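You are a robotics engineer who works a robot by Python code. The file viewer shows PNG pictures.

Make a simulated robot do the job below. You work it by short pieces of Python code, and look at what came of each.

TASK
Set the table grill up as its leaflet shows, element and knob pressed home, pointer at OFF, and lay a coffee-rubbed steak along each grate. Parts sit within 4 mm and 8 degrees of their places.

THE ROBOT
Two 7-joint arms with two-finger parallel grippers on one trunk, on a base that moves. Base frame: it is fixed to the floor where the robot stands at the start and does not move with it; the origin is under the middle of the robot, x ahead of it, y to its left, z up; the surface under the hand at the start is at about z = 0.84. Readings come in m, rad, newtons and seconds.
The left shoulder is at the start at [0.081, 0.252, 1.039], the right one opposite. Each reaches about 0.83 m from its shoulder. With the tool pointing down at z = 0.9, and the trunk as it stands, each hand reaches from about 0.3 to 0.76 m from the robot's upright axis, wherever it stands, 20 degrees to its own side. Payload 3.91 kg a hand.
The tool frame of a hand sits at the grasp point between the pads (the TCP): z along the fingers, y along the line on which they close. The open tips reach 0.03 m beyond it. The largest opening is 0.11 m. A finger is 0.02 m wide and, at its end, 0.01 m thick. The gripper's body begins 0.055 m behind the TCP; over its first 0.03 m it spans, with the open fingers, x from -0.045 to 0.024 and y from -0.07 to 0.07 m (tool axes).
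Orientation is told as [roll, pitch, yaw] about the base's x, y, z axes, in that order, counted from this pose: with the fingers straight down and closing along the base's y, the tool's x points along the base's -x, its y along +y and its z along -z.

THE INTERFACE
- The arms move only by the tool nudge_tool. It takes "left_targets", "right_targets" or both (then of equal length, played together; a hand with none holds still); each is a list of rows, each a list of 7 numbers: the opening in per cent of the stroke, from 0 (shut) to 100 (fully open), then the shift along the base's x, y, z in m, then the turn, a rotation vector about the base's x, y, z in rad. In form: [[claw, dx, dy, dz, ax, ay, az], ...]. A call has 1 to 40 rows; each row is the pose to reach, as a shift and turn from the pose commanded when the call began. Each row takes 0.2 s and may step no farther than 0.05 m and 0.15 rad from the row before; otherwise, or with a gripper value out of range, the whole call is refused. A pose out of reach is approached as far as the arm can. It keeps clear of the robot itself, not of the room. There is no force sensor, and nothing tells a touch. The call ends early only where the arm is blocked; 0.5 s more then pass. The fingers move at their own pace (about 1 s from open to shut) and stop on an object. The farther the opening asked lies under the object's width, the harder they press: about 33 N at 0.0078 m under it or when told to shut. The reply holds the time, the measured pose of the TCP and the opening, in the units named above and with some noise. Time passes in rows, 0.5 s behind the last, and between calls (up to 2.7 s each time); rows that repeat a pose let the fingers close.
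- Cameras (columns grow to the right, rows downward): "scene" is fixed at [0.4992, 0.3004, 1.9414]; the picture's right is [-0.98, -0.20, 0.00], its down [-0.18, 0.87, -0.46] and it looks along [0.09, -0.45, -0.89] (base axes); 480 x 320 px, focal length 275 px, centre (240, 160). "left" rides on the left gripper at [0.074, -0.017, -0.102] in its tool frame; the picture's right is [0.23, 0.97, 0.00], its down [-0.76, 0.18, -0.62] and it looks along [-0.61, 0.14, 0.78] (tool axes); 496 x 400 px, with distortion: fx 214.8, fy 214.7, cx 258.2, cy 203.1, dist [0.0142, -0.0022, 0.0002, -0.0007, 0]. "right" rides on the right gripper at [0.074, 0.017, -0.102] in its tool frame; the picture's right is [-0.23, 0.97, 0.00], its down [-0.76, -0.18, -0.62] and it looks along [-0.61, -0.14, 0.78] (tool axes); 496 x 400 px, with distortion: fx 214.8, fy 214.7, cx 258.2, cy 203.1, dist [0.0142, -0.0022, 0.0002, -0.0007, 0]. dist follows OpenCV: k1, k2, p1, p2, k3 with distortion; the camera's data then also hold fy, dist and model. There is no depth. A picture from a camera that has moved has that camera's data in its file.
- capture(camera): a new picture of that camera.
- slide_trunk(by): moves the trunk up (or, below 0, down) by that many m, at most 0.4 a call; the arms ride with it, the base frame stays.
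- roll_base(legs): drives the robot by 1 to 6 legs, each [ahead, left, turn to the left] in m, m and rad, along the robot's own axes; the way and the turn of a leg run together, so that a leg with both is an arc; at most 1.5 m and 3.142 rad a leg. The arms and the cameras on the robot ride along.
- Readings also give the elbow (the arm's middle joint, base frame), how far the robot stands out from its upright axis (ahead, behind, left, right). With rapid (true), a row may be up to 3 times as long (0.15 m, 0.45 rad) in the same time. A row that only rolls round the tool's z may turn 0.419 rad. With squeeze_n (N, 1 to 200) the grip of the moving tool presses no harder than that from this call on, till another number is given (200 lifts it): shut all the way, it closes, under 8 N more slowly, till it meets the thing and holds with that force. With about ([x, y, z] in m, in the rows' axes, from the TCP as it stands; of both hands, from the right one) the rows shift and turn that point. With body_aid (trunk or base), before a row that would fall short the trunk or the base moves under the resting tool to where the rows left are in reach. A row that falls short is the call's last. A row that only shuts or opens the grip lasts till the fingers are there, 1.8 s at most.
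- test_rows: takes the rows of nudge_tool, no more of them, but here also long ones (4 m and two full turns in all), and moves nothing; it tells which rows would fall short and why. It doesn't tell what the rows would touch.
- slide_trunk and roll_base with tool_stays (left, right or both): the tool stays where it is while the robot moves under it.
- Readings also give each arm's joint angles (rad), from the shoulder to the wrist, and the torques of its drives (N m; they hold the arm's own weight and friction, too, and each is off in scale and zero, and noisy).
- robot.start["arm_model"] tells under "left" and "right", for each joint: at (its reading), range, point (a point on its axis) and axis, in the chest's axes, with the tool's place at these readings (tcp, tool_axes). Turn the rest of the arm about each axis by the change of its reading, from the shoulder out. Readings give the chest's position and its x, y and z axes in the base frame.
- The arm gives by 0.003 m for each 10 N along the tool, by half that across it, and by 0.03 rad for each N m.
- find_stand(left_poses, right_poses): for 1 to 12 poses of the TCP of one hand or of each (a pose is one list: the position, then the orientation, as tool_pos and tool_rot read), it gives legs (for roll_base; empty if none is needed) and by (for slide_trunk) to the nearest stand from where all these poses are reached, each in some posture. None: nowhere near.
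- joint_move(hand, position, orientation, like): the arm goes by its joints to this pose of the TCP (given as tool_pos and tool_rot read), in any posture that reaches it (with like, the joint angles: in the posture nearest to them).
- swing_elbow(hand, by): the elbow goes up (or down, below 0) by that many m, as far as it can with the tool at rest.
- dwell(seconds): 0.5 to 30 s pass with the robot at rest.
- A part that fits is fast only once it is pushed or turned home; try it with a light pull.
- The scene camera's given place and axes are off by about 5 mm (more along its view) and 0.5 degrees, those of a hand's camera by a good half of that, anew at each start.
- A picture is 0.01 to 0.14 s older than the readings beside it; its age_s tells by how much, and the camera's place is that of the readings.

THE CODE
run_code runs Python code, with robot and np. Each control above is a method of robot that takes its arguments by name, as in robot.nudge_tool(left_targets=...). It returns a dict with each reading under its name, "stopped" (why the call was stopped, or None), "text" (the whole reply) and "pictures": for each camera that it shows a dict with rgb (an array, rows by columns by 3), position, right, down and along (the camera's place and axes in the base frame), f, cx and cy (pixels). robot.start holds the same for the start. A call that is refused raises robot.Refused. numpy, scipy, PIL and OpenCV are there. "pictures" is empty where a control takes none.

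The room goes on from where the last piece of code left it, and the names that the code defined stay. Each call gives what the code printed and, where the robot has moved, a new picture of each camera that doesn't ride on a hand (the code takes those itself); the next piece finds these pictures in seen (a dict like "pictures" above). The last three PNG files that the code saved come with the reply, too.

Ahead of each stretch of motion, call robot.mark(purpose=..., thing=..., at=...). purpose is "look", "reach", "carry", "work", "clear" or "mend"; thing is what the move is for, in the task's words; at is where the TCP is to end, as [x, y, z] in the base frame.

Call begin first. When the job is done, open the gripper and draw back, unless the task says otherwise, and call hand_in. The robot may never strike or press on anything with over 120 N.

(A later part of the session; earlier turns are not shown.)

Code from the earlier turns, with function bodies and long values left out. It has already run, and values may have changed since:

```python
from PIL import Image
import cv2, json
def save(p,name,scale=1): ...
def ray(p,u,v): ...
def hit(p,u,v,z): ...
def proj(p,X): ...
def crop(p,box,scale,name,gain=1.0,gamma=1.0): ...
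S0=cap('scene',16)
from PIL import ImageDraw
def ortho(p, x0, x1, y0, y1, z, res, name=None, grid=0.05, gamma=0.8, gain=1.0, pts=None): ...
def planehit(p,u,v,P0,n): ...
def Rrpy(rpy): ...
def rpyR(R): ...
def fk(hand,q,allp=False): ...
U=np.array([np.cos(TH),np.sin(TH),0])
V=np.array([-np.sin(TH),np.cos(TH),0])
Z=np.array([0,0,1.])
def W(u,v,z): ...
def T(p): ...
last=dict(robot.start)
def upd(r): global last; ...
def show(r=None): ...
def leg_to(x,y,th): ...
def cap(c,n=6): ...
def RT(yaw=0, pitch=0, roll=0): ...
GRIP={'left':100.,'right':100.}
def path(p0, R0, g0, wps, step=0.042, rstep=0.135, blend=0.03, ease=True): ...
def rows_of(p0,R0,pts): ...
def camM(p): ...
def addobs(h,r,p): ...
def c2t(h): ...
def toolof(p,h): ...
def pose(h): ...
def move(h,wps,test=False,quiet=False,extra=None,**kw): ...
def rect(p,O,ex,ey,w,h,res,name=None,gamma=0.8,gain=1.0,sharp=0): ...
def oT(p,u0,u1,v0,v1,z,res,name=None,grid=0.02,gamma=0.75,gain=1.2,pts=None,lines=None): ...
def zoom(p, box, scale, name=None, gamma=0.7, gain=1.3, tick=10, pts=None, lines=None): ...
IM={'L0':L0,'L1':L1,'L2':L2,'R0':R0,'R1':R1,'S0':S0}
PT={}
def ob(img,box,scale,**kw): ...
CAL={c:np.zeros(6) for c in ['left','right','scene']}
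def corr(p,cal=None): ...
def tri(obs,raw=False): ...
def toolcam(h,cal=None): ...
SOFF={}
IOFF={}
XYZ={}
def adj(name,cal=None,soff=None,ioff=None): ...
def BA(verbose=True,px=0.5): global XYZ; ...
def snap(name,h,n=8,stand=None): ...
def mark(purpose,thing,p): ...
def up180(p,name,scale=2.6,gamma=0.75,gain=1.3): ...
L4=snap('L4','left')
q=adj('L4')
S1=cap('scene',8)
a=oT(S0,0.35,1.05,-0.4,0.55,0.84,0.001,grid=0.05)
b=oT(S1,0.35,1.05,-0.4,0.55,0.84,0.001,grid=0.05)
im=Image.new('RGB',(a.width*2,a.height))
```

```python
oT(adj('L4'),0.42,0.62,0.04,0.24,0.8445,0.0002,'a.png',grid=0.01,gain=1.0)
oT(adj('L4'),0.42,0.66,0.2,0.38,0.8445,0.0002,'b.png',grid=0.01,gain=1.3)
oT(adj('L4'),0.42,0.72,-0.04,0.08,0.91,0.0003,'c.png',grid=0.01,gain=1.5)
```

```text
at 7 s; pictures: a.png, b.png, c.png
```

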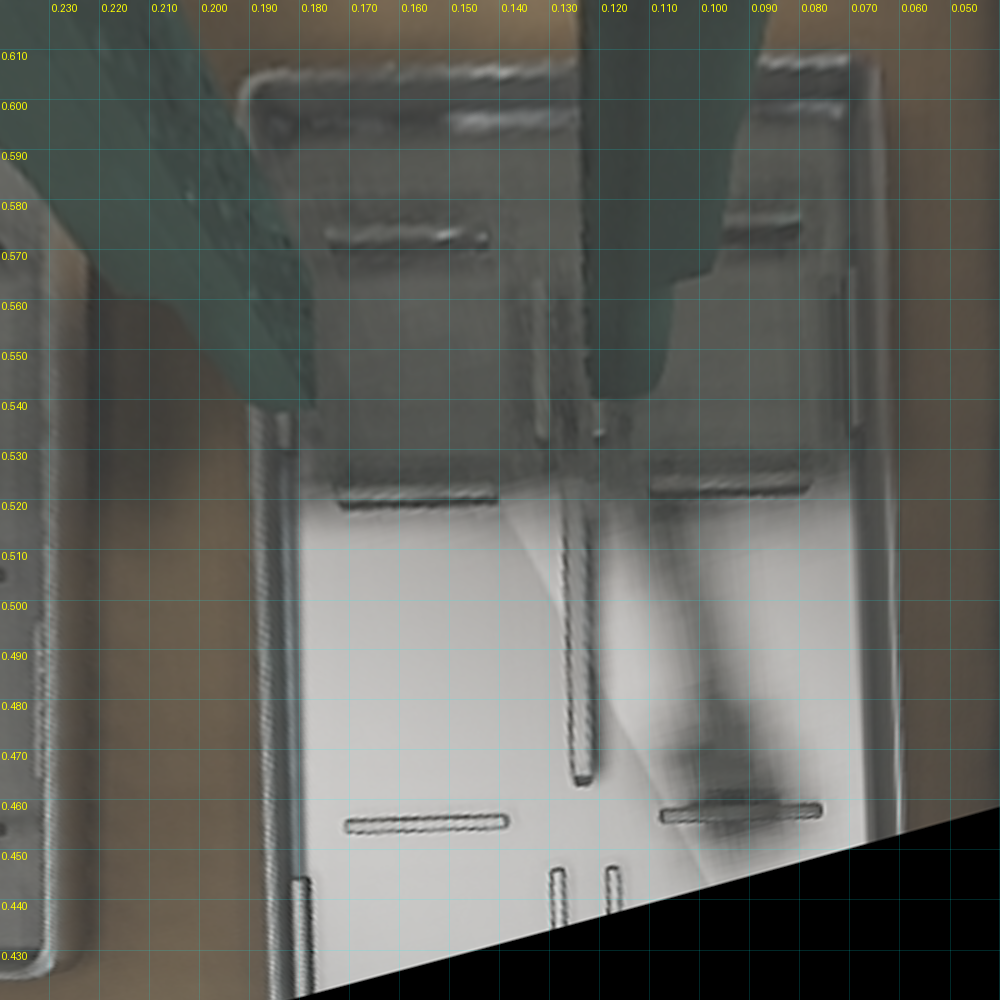

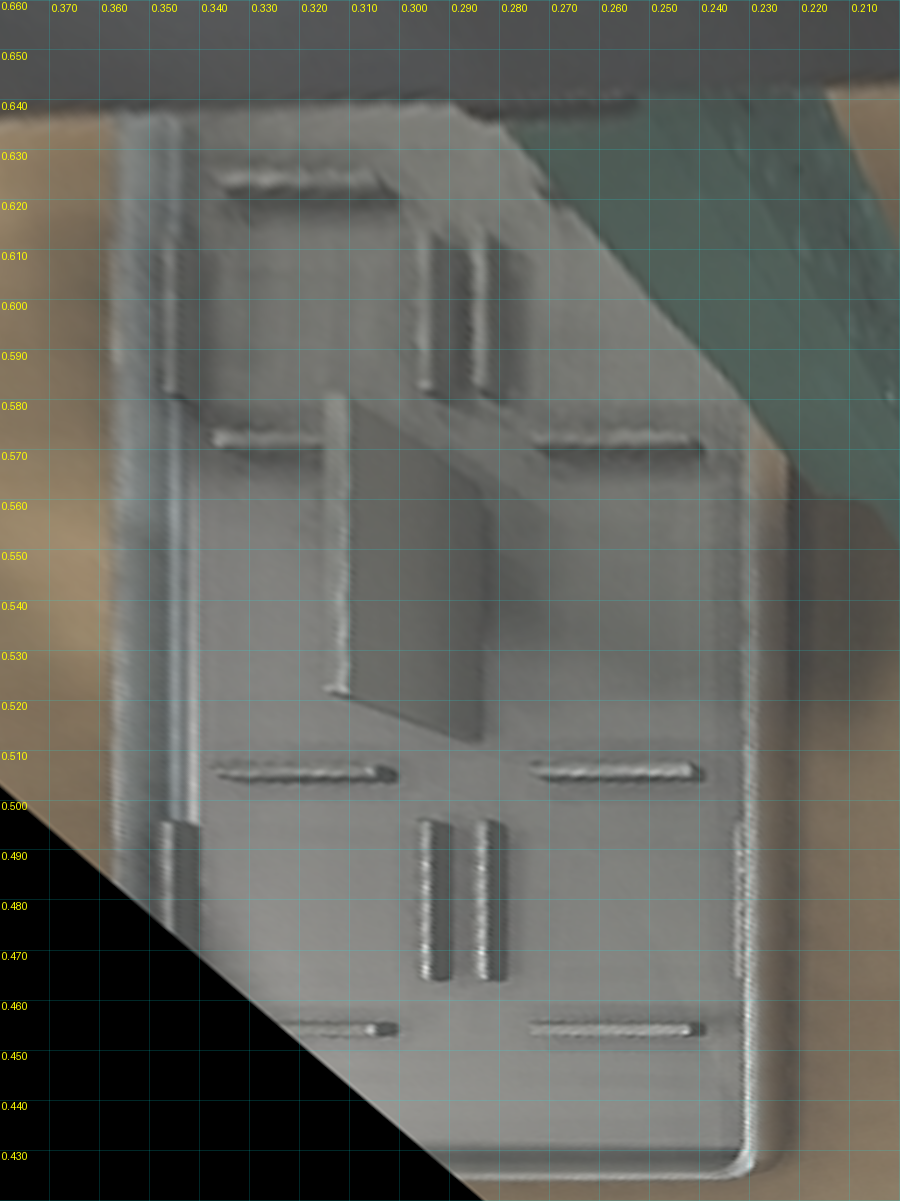

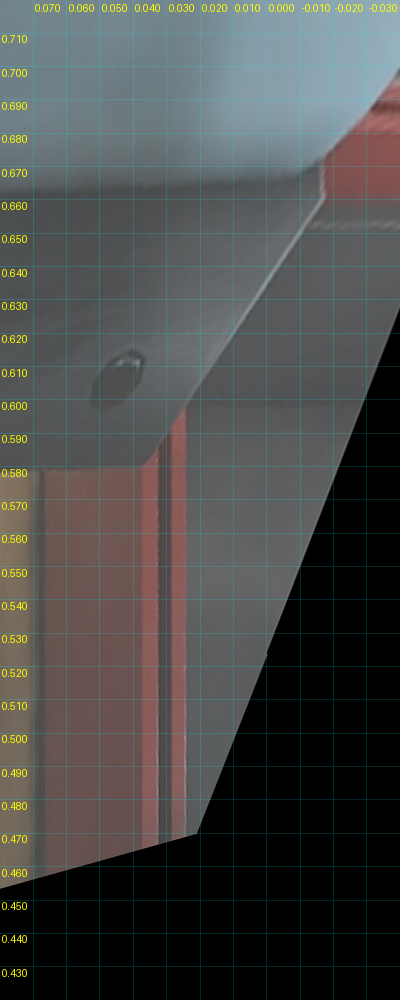

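```python
def prof(name,axis,a0,a1,b0,b1,z,res=0.0002,chan=None,slope=0):
    # profile along axis ('u' or 'v') from a0..a1, averaged over b0..b1 of the other one, in the plane z
    p=adj(name); a=np.arange(a0,a1,res); b=np.linspace(b0,b1,60); A_,B_=np.meshgrid(a,b); A_=A_+slope*(B_-b.mean())
    X=(A_[...,None]*U+B_[...,None]*V if axis=='u' else A_[...,None]*V+B_[...,None]*U)+z*Z
    uv=proj(p,X).astype(np.float32); im=cv2.remap(np.asarray(p['rgb'],np.float32),uv[...,0],uv[...,1],cv2.INTER_CUBIC)
    return a,im.mean(0),T(p['position'])
def section(names,axis,a0,a1,z0,z1,name,res=0.0002,gain=1.6):
    # sweep each view's profile through a vertical section; edges cross at the true corners
    a=np.arange(a0,a1,res); zs=np.arange(z1,z0,-res); A_,Z_=np.meshgrid(a,zs); out=[]
    for n,b0,b1 in names:
        p=adj(n); acc=0
        for b in np.linspace(b0,b1,25):
            X=(A_[...,None]*U+b*V if axis=='u' else A_[...,None]*V+b*U)+Z_[...,None]*Z
            uv=proj(p,X).astype(np.float32); acc=acc+cv2.remap(np.asarray(p['rgb'],np.float32),uv[...,0],uv[...,1],cv2.INTER_CUBIC)/25
        g=np.log(acc+8); g=np.linalg.norm(cv2.Sobel(cv2.GaussianBlur(g,(0,0),1.5),cv2.CV_32F,1,0),axis=2); g=np.sqrt(g/np.percentile(g,99)); out.append(np.clip(g,0,1))
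    while len(out)<3: out.append(out[0]*0)
    im=Image.fromarray((np.stack(out[:3],-1)**1.5*255).astype(np.uint8)); d=ImageDraw.Draw(im,'RGBA')
    for x in np.arange(np.ceil(a0/.01)*.01,a1,.01): c=(x-a0)/res; d.line([(c,0),(c,im.height)],fill=(255,255,255,60)); d.text((c+2,0),'%.2f'%x,fill=(255,255,255))
    for x in np.arange(np.ceil(z0/.01)*.01,z1,.01): c=(z1-x)/res; d.line([(0,c),(im.width,c)],fill=(255,255,255,60)); d.text((0,c),'%.2f'%x,fill=(255,255,255))
    if name: im.save(name)
    return im
section([('L1',-0.12,-0.03),('R0',-0.2,-0.1),('L4',-0.02,0.0)],'u',0.62,0.72,0.83,0.93,'a.png',res=0.00012)
section([('L1',0.5,0.62),('R0',0.45,0.52),('L0',0.46,0.56)],'v',-0.03,0.07,0.83,0.93,'b.png',res=0.00012)
section([('L1',0.595,0.64),('R0',0.595,0.64),('S0',0.60,0.65)],'v',-0.29,-0.19,0.83,0.93,'c.png',res=0.00012)
```

```text
at 7 s; pictures: a.png, b.png, c.png
```

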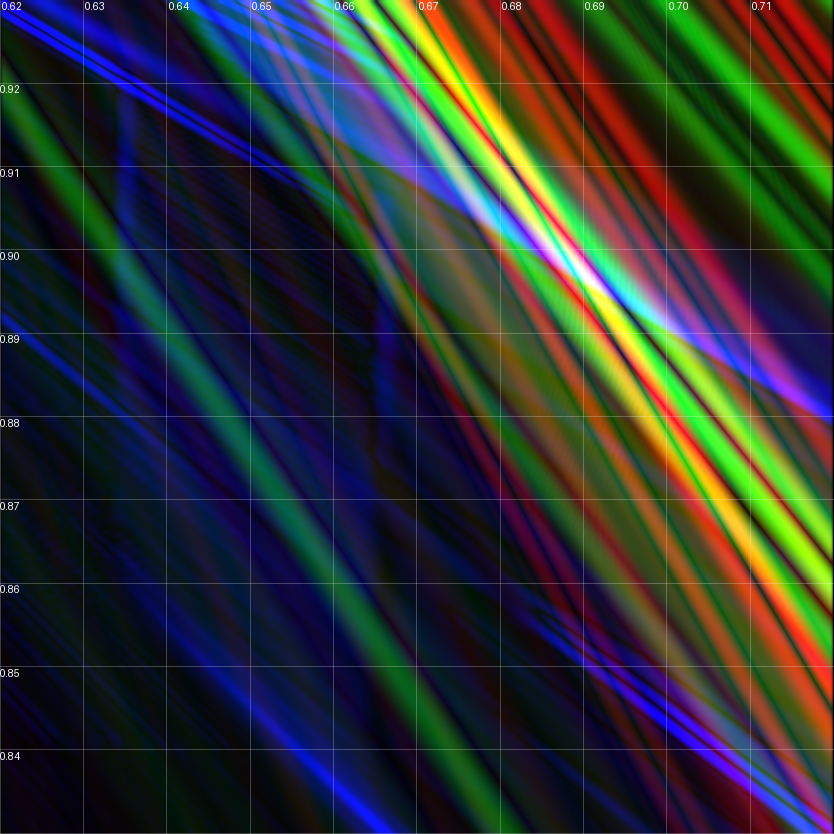

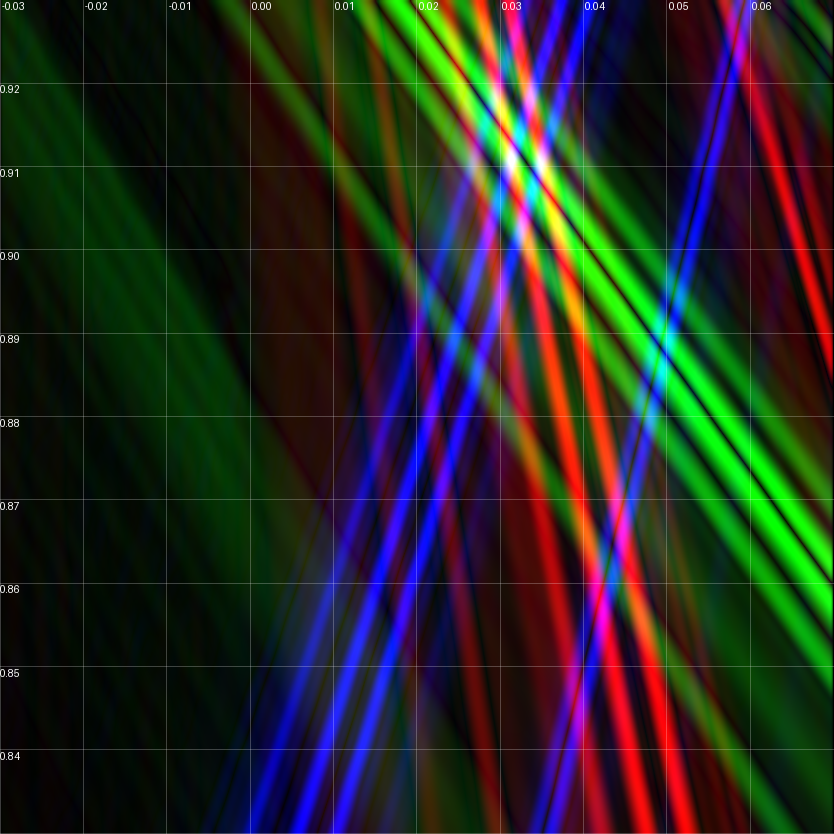

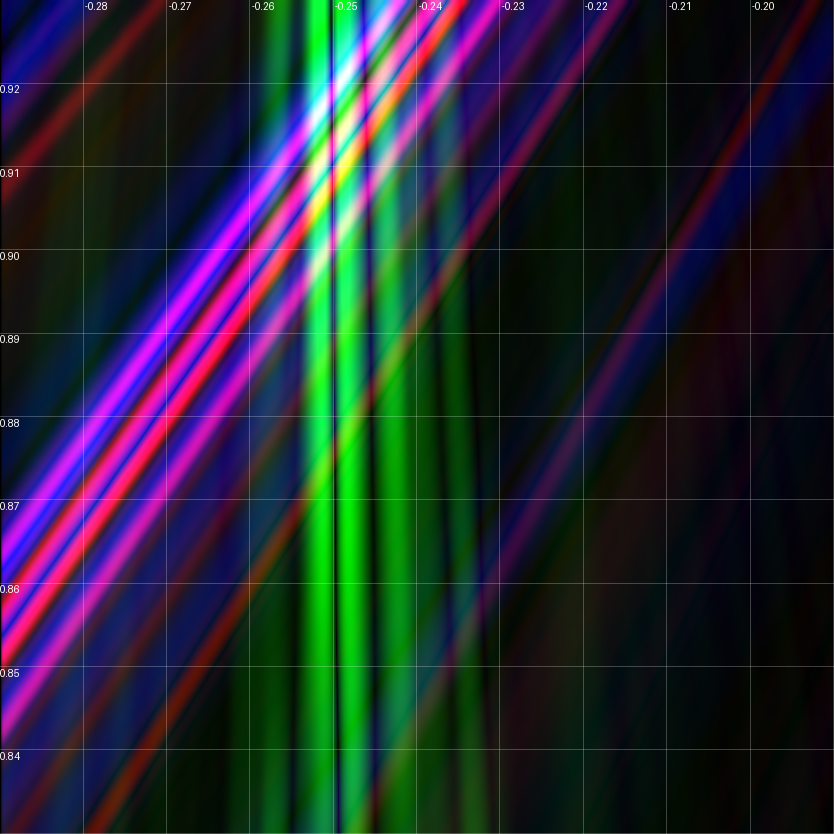

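```python
g=W(0.489,0.1242,0.877); Rg=RT(1.95)
mark('reach','the first tray',g)
move('left',[(g+[0,0,0.027],Rg,32,0.03),(g,Rg,30,0.02)])
L5=snap('L5','left')
oT(adj('L5'),0.42,0.62,0.04,0.24,0.8445,0.0002,'a.png',grid=0.01,gain=1.0,pts=[(0.455,0.1545),(0.4573,0.0917),(0.5208,0.1565),(0.523,0.094)])
up180(L5,'b.png')
```

```text
left 4 rows t 8.6 stopped None T [0.4892 0.1232 0.8764] err mm [ 0.2 -1.  -0.6] roterr 0.26 w 0.0338 elbowT [0.576 0.418 1.067] q [2.297, 0.742, -1.566, 2.499, -1.436, 1.553, -1.15] chest [0.2079, -0.0517, 1.0446]
at 9 s; pictures: scene, a.png, b.png
```

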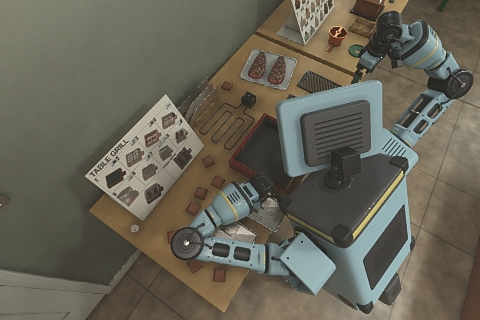

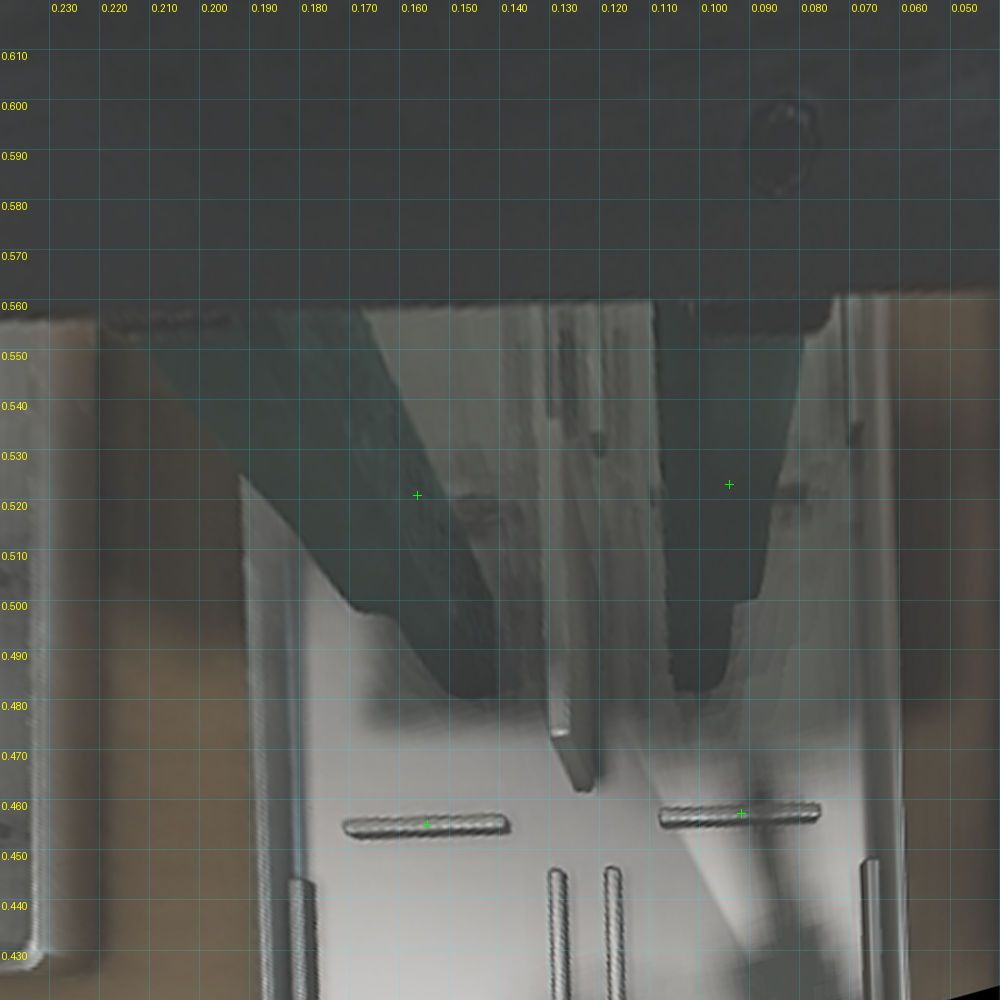

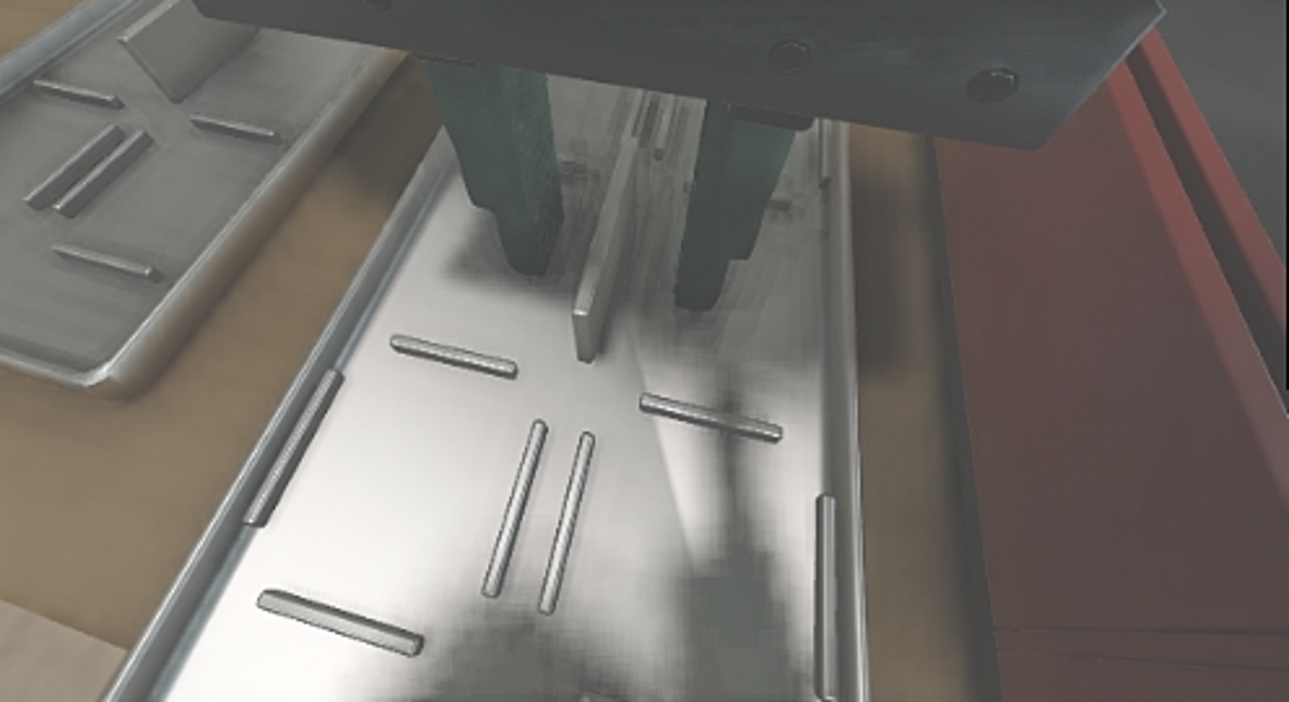

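```python
def grip(h,g,n=1,**kw):
    r=upd(robot.nudge_tool(**{h+'_targets':[[g,0,0,0,0,0,0]]*n},**kw)); GRIP[h]=g; print(h,'grip',g,'w',r[h+'_gripper_width'],'t',r['t'],r['stopped']); return r
grip('left',0)
L6=snap('L6','left')
tgt=W(0.5518,-0.1716,0.958)
mark('carry','the first tray',W(0.5518,-0.1716,0.891))
move('left',[(W(0.495,0.122,0.935),None,0,0.03),(W(0.51,0.10,0.972),None,0,0.035),(W(0.548,-0.15,0.972),RT(0.1),0),(tgt,RT(0.1),0,0.03)])
L7=snap('L7','left'); up180(L7,'b.png',3,gain=1.6)
```

```text
left grip 0 w 0.004 t 9.3 None
left 11 rows t 12.0 stopped None T [ 0.5519 -0.1726  0.9593] err mm [ 0.1 -1.   1.3] roterr 0.3 w 0.004 elbowT [0.567 0.132 1.125] q [2.44, -0.145, -1.531, 1.363, -1.306, 1.623, -1.415] chest [0.208, -0.0516, 1.0451]
at 12 s; pictures: scene, b.png
```

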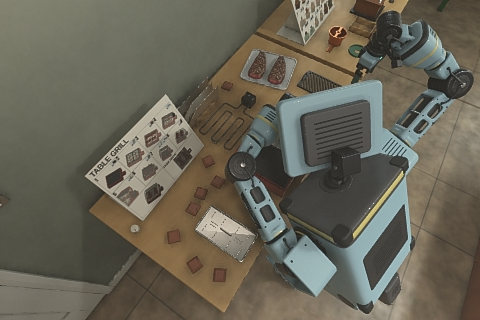

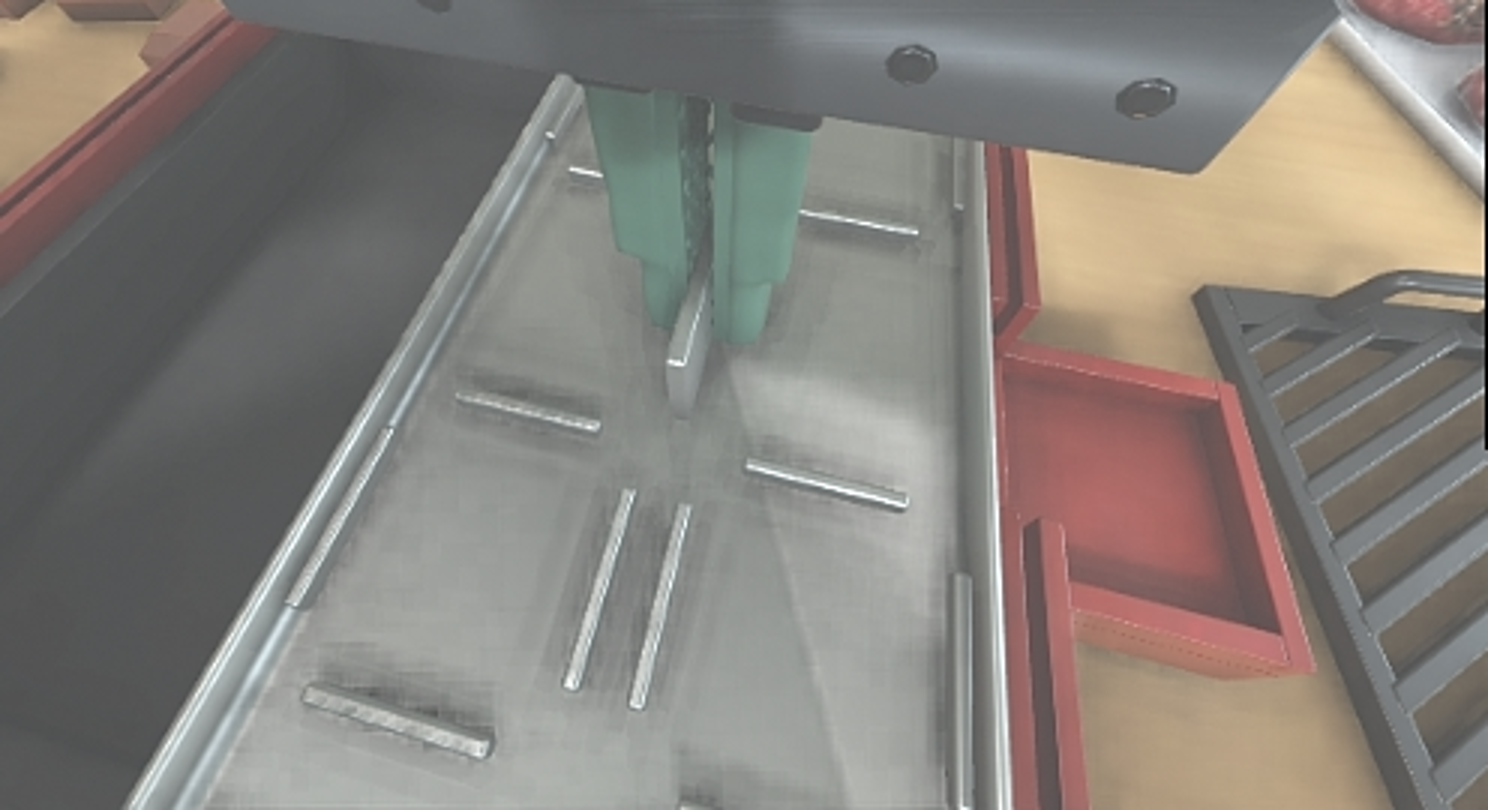

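```python
zoom(L7,(40,0,200,240),6,'a.png',gamma=0.7,gain=1.6)
p7,R7=toolof(L7,'left'); p6,R6=toolof(L6,'left'); print(T(p6),T(p7),np.degrees(rpyR(R6)),np.degrees(rpyR(R7)))
zr=0.8445+p7[2]-p6[2]
oT(adj('L7'),0.47,0.63,-0.26,-0.09,zr,0.0002,'b.png',grid=0.01,gain=1.3)
section([('L1',0.5,0.62),('R0',0.45,0.52),('L7',0.53,0.6)],'v',-0.03,0.07,0.83,0.93,'c.png',res=0.00012)
```

```text
[0.48900871 0.12296443 0.8763135 ] [ 0.55192144 -0.17263626  0.95932862] [  0.09861502  -0.15466337 -19.46652707] [ -0.1072518   -0.21577093 -21.21929202]
at 12 s; pictures: a.png, b.png, c.png
```

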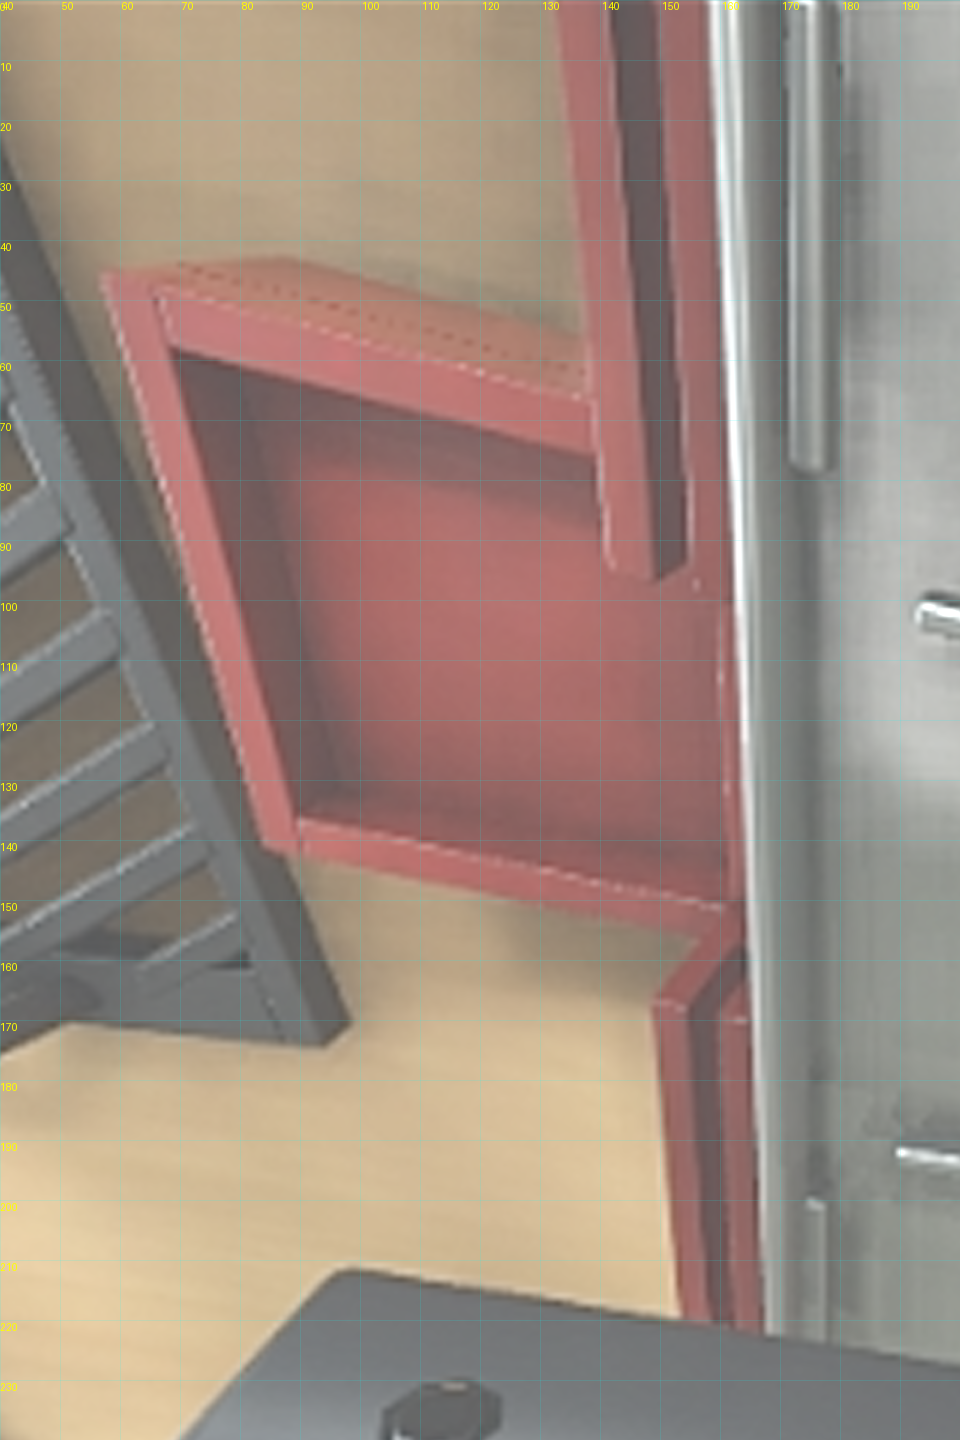

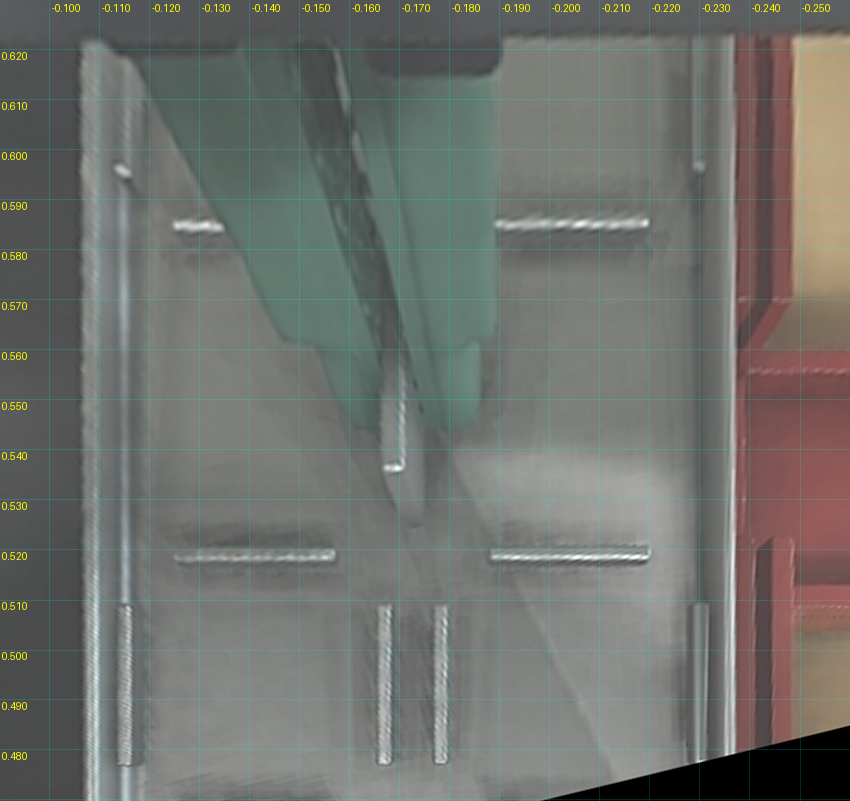

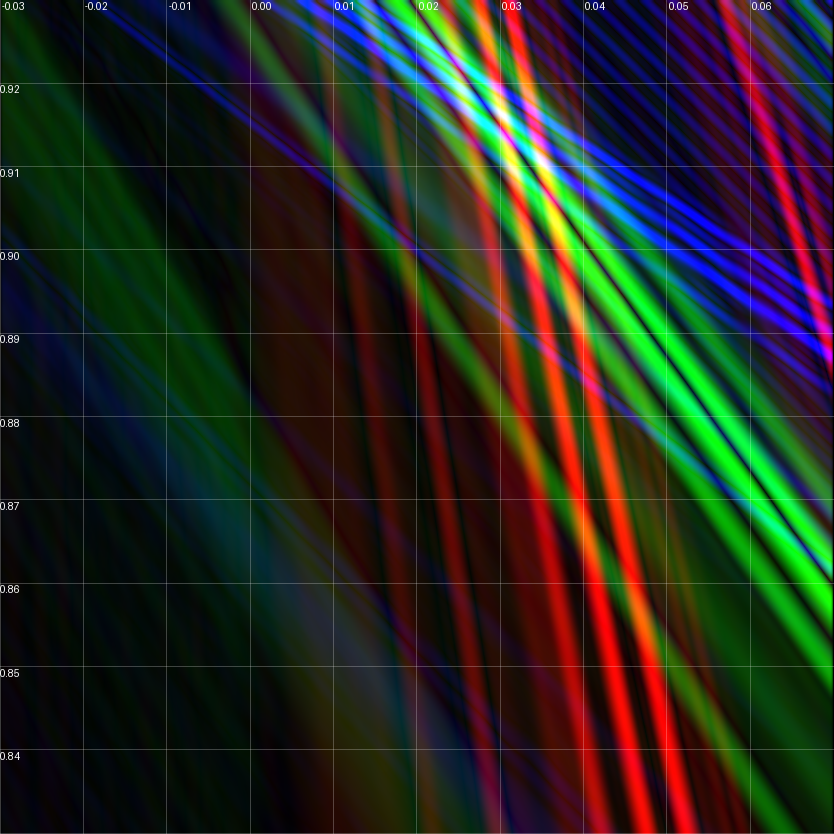

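```python
ob('L7',(40,0),6,poN=(102,270),poF=(264,847),piN=(170,347),piF=(296,818))
def obo(img,u1,v1,z,res,**kw):
    for k,(c,r) in kw.items(): PT.setdefault(k,{})[img]=proj(adj(img),W(u1-r*res,v1-c*res,z))
obo('L4',0.66,0.38,0.8445,0.0002,t2rRni=(616,772),t2rRfi=(616,442),t2rLfo=(305,183))
BA(verbose=['p','slot','t2r','notch'])
section([('L1',0.46,0.5),('R0',0.45,0.51),('L7',0.48,0.51)],'v',-0.28,-0.21,0.87,0.93,'a.png',res=0.00008)
section([('L1',0.5,0.62),('L4',0.48,0.56),('L7',0.53,0.6)],'v',-0.01,0.06,0.87,0.93,'b.png',res=0.00008)
```

```text
left [ 0.5 -1.4  0.1 -7.1 -1.1 -2.2]
right [ 1.1  0.2  0.8 -4.1  4.3  0.8]
scene [-0.  0. -0.  0.  0.  0.]
stands {0: array([ 0.1,  0.2, -0.2])} a 0.0093 cost 27.7
slotLn [0.433  0.0327 0.9123] {'L0': 0.1, 'R0': 0.2}
t2rRni [0.504  0.2545 0.8474] {'L0': 0.1, 'L1': 0.1, 'L4': 0.1}
t2rRfi [0.5689 0.2549 0.8475] {'L0': 0.4, 'L1': 0.6, 'R0': 0.4, 'L4': 0.2}
t2rRfo [0.6204 0.2561 0.8453] {'L0': 0.4, 'L1': 0.3, 'R0': 0.7}
t2rLfo [0.6193 0.3155 0.848 ] {'L0': 0.3, 'L1': 0.3, 'R0': 0.3, 'L4': 0.4}
t2rLfi [0.5688 0.3158 0.8479] {'L0': 0.1, 'L1': 0.1}
slotRn [ 0.4331 -0.2491  0.9124] {'R0': 0.0, 'R1': 0.0}
slotRf [ 0.6732 -0.2489  0.9102] {'R0': 0.1, 'L1': 0.1}
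slotLf [0.676  0.0351 0.9049] {'R0': 0.6, 'L1': 0.4}
poN [ 0.5185 -0.3214  0.8792] {'R0': 0.3, 'R1': 0.7, 'L1': 0.6, 'L7': 0.1}
poF [ 0.5876 -0.3209  0.8807] {'R0': 0.5, 'R1': 0.3, 'L1': 0.1, 'L7': 0.1}
piN [ 0.5247 -0.3162  0.8791] {'R0': 0.1, 'R1': 0.2, 'L1': 0.3, 'L7': 0.2}
piF [ 0.5809 -0.3151  0.881 ] {'R0': 0.6, 'R1': 0.5, 'L1': 0.4, 'L7': 0.8}
notchF [ 0.5782 -0.2343  0.8824] {'R0': 0.3, 'R1': 0.8, 'L1': 0.2}
at 12 s; pictures: a.png, b.png
```

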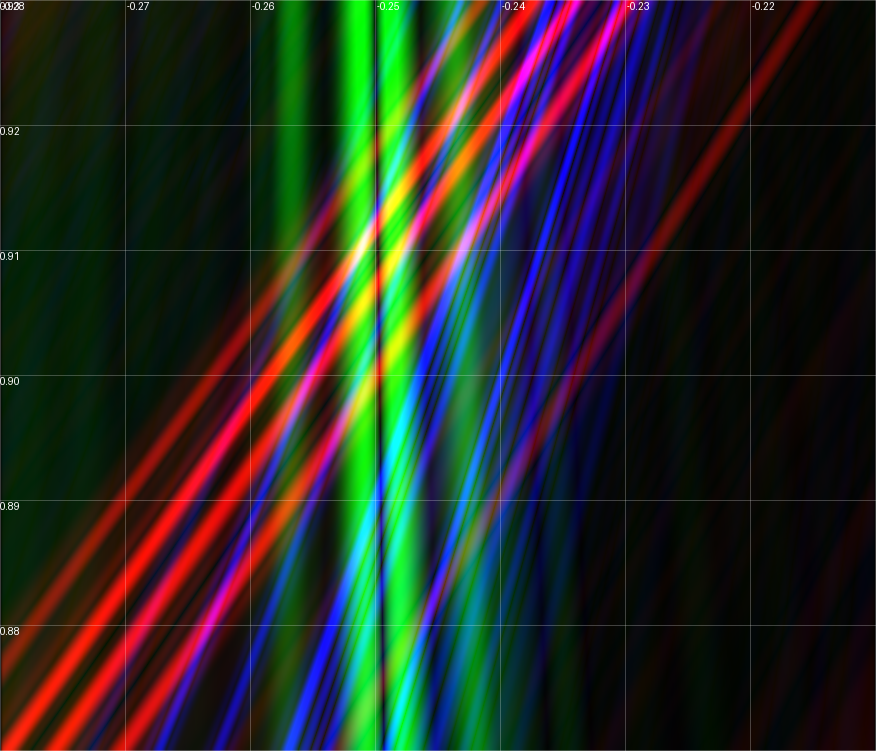

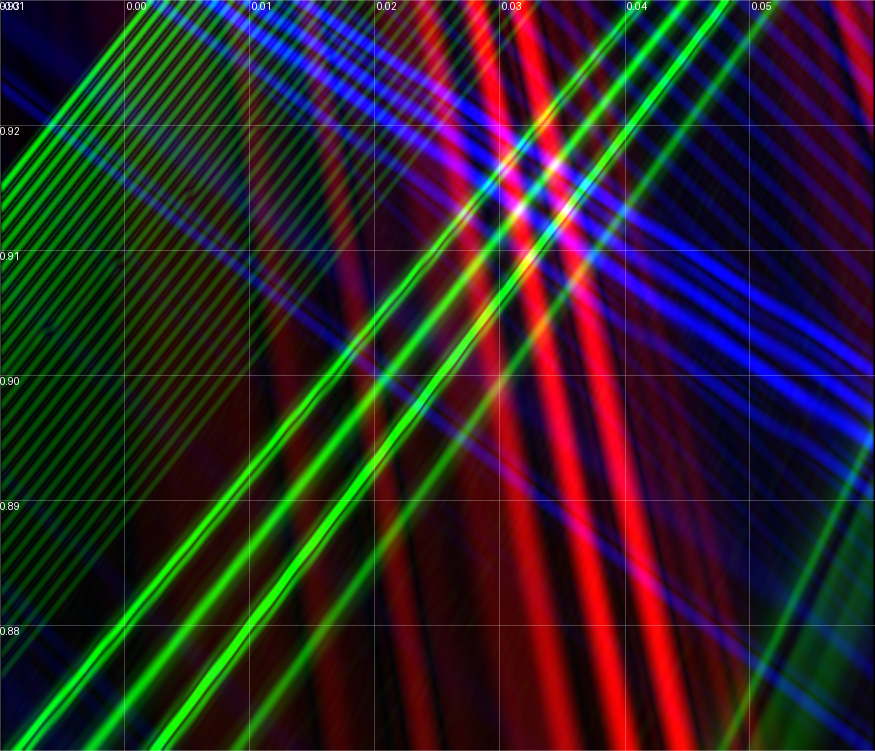

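```python
CALnew={k:v.copy() for k,v in CAL.items()}; IOFFnew=dict(IOFF)
old=np.array([0.00062092,0.00010039,0.00072233,-0.00169579,-0.00258503,-0.00219334])
def pix_old(img,u1,v1,z,res,c,r): return proj(corr(IM[img],old),W(u1-r*res,v1-c*res,z))
for k,a,b in [('m1rLni',(427,826),(427,826)),('m1rRni',(741,813),(740,815)),('m1cL',(558,869),(557,869)),('m1cR',(613,867),(612,867))]:
    PT[k]={'L4':pix_old('L4',0.62,0.24,0.8445,0.0002,*a),'L5':pix_old('L5',0.62,0.24,0.8445,0.0002,*b)}
PT['t2NR']['L4']=pix_old('L4',0.66,0.38,0.8445,0.0002,752,1172); del PT['t2NR']['L4']
BA(verbose=['m1','pi','slot'])
zr2=T(XYZ['m1rLni'])[2]+p7[2]-p6[2]
for n,(c,r) in [('Lni',(254,556)),('Rni',(570,556)),('Rfi',(570,224))]:
    print(n,np.round(T(hit(adj('L7'),*pix_old('L7',0.63,-0.09,zr,0.0002,c,r),zr2)),4))
```

```text
left [ 0.5 -1.4  0.1 -7.1 -0.9 -2. ]
right [ 1.1  0.3  0.8 -4.   4.3  0.9]
scene [ 0.  0. -0. -0. -0.  0.]
stands {0: array([ 0.1,  0.3, -0.2])} a 0.0093 cost 27.8
slotLn [0.433  0.0327 0.9122] {'L0': 0.1, 'R0': 0.2}
slotRn [ 0.4331 -0.2491  0.9124] {'R0': 0.0, 'R1': 0.0}
slotRf [ 0.6732 -0.2489  0.9102] {'R0': 0.1, 'L1': 0.1}
slotLf [0.676  0.0352 0.9049] {'R0': 0.6, 'L1': 0.3}
piN [ 0.5247 -0.3162  0.879 ] {'R0': 0.1, 'R1': 0.2, 'L1': 0.3, 'L7': 0.2}
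piF [ 0.5809 -0.315   0.8809] {'R0': 0.6, 'R1': 0.5, 'L1': 0.4, 'L7': 0.8}
m1rLni [0.4541 0.1546 0.8439] {'L4': 0.0, 'L5': 0.0}
m1rRni [0.4567 0.0916 0.8425] {'L4': 0.1, 'L5': 0.1}
m1cL [0.4455 0.1284 0.8439] {'L4': 0.1, 'L5': 0.1}
m1cR [0.4459 0.1174 0.8438] {'L4': 0.0, 'L5': 0.0}
Lni [ 0.5177 -0.1408  0.9269]
Rni [ 0.5177 -0.2041  0.9269]
Rfi [ 0.5844 -0.2041  0.9269]
at 12 s; pictures: none, as the robot has not moved
```

```python
q=adj('L7')
for uv in [(40+612/6,571/6),(40+655/6,581/6),(40+652/6,1002/6),(40+688/6,1008/6)]: print(np.round(T(hit(q,*uv,0.911)),4))
t1=W(0.5535,-0.1713,0.915)
move('left',[(t1+[0,0,0.03],RT(0.05),0,0.015),(t1,RT(0.05),0,0.015)])
L8=snap('L8','left'); up180(L8,'b.png',3,gain=1.6)
print(last['left_joint torques'])
```

```text
[ 0.5268 -0.2551  0.911 ]
[ 0.5267 -0.2508  0.911 ]
[ 0.5802 -0.2553  0.911 ]
[ 0.5801 -0.2508  0.911 ]
left 4 rows t 13.3 stopped None T [ 0.5553 -0.1713  0.9132] err mm [ 1.8  0.  -1.8] roterr 0.49 w 0.004 elbowT [0.58  0.137 1.1  ] q [2.365, -0.129, -1.585, 1.408, -1.358, 1.564, -1.41] chest [0.2079, -0.0518, 1.0451]
[17.53, 2.89, 8.79, -1.31, 0.05, 0.07, 0.03]
at 13 s; pictures: scene, b.png
```

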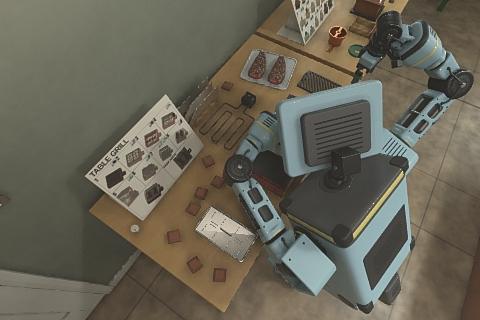

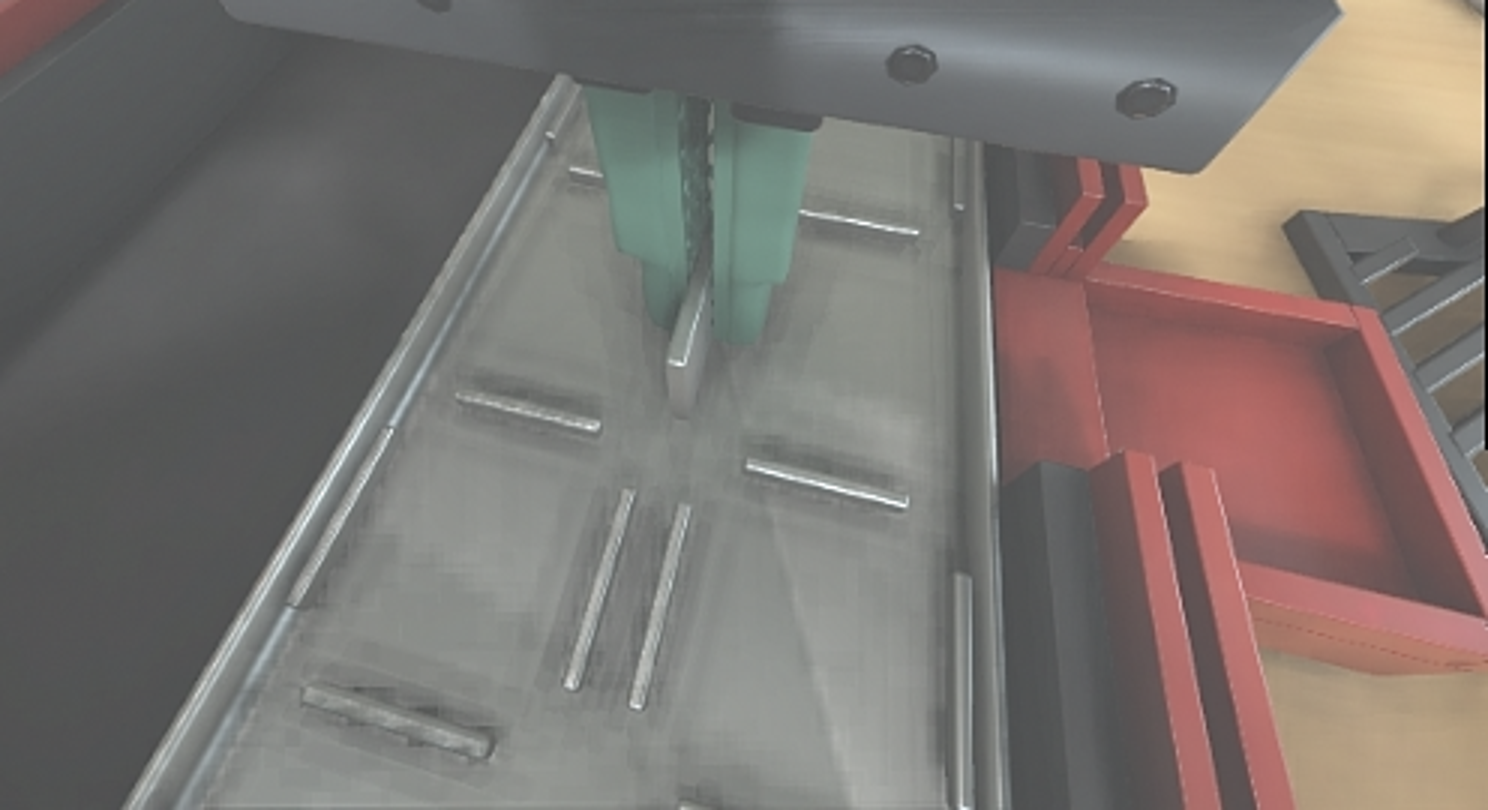

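```python
import matplotlib
matplotlib.use('Agg')
import matplotlib.pyplot as plt
def wallprof(n,axis,a,b0,b1,zs):
    p=adj(n); B_,Z_=np.meshgrid(np.linspace(b0,b1,60),zs,indexing='ij')
    X=(a*U+B_[...,None]*V if axis=='u' else a*V+B_[...,None]*U)+Z_[...,None]*Z
    uv=proj(p,X).astype(np.float32); return cv2.remap(np.asarray(p['rgb'],np.float32),uv[...,0],uv[...,1],cv2.INTER_CUBIC).mean((0,2))
zs=np.arange(0.82,0.915,0.0003); fig,ax=plt.subplots(figsize=(12,7))
for n,axis,a,b0,b1 in [('L7','v',0.0185,0.54,0.6),('L8','v',0.0185,0.54,0.6),('R0','v',0.0185,0.46,0.52),('L1','v',-0.235,0.6,0.64),('R0','u',0.668,-0.2,-0.08),('L1','u',0.668,-0.12,-0.03)]:
    y=wallprof(n,axis,a,b0,b1,zs); ax.plot(zs,y-y[150],label=n+axis)
ax.set_ylim(-12,20); ax.legend(); ax.grid(); ax.set_xticks(np.arange(0.82,0.915,0.005)); fig.savefig('a.png')
zoom(L8,(0,0,200,240),5,'b.png',gamma=0.7,gain=1.6)
```

```text
Traceback (most recent call last):
  File "code28", line 2, in <module>
    import matplotlib
ModuleNotFoundError: No module named 'matplotlib'
at 13 s; pictures: none, as the robot has not moved
```

```python
def wallprof(n,axis,a,b0,b1,zs):
    p=adj(n); B_,Z_=np.meshgrid(np.linspace(b0,b1,60),zs,indexing='ij')
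    X=(a*U+B_[...,None]*V if axis=='u' else a*V+B_[...,None]*U)+Z_[...,None]*Z
    uv=proj(p,X).astype(np.float32); return cv2.remap(np.asarray(p['rgb'],np.float32),uv[...,0],uv[...,1],cv2.INTER_CUBIC).mean((0,2))
zs=np.arange(0.836,0.87,0.002); print('   ',np.round(zs*1000))
for n,axis,a,b0,b1 in [('L7','v',0.0185,0.54,0.6),('L8','v',0.0185,0.54,0.6),('R0','v',0.0185,0.46,0.52),('L1','v',-0.235,0.6,0.64),('R0','u',0.668,-0.2,-0.08),('L1','u',0.668,-0.12,-0.03)]:
    print(n,axis,np.round(wallprof(n,axis,a,b0,b1,zs),1))
zoom(L8,(0,0,200,240),5,'b.png',gamma=0.7,gain=1.6)
```

```text
[836. 838. 840. 842. 844. 846. 848. 850. 852. 854. 856. 858. 860. 862.
 864. 866. 868. 870.]
L7 v [45.9 45.3 44.7 43.5 41.9 40.  38.2 36.9 36.3 35.5 36.6 36.6 36.6 36.6
 36.6 37.3 37.5 37.5]
L8 v [44.6 44.4 43.8 43.1 41.3 38.8 36.7 35.1 34.9 36.  36.2 36.5 37.  37.1
 37.8 38.  38.1 38.5]
R0 v [48.2 47.2 46.2 45.3 44.3 43.1 42.2 41.4 40.7 40.1 40.  40.1 40.3 40.6
 40.8 41.1 41.4 41.6]
L1 v [41.7 41.2 40.7 40.6 40.5 40.2 39.9 39.1 37.3 36.1 36.2 36.7 36.9 37.1
 37.2 37.2 37.2 37.3]
R0 u [46.3 46.1 46.1 46.1 46.2 46.1 45.6 44.1 42.1 40.7 40.4 40.7 41.1 41.3
 41.5 41.5 41.7 41.9]
L1 u [40.9 40.8 40.8 40.8 40.6 40.2 39.9 39.8 39.7 39.7 40.  40.4 40.7 40.8
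 40.9 41.  41.2 41.5]
at 13 s; pictures: b.png
```

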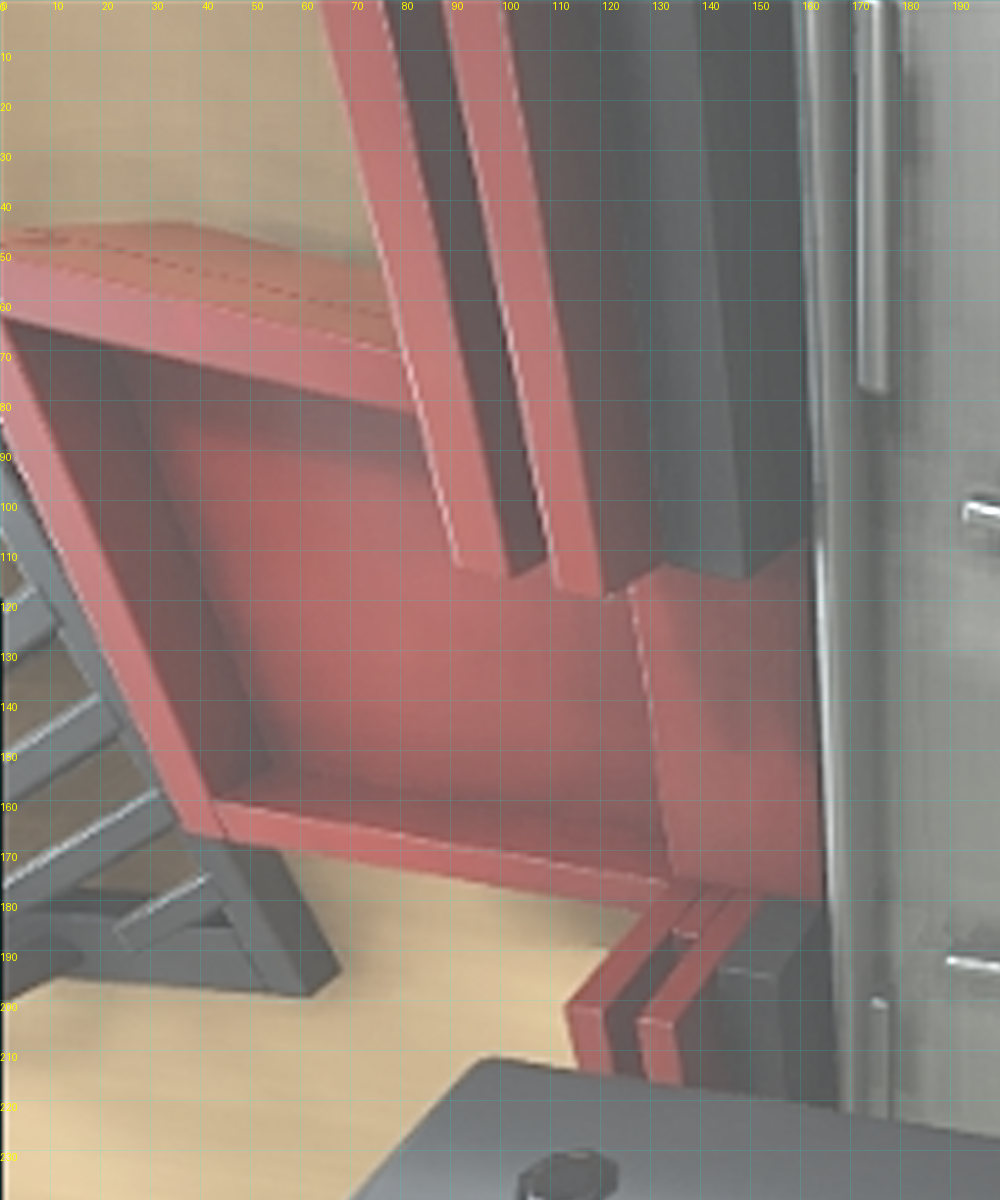

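```python
ob('L8',(0,0),5,piF=(208,798),poF=(185,830),nN1=(458,567),nN2=(507,578),nF1=(564,1003),nF2=(601,1012))
ob('L7',(40,0),6,nN1=(612,571),nN2=(655,581),nF1=(652,1002),nF2=(688,1008))
move('left',[(W(0.5545,-0.1713,0.8890),RT(0.05),0,0.012)])
print(last['left_joint torques'])
L9=snap('L9','left'); print('change in grip',np.abs(L9['rgb'][40:190,185:330]-L8['rgb'][40:190,185:330]).mean())
up180(L9,'a.png',3,gain=1.6)
```

```text
left 3 rows t 14.2 stopped None T [ 0.5539 -0.1696  0.8902] err mm [-0.6  1.7  1.2] roterr 0.29 w 0.004 elbowT [0.581 0.135 1.087] q [2.334, -0.129, -1.616, 1.433, -1.396, 1.529, -1.389] chest [0.2079, -0.0517, 1.0451]
[15.85, 1.85, 7.67, -1.02, 0.22, -0.12, 0.13]
change in grip 7.0184
at 14 s; pictures: scene, a.png
```

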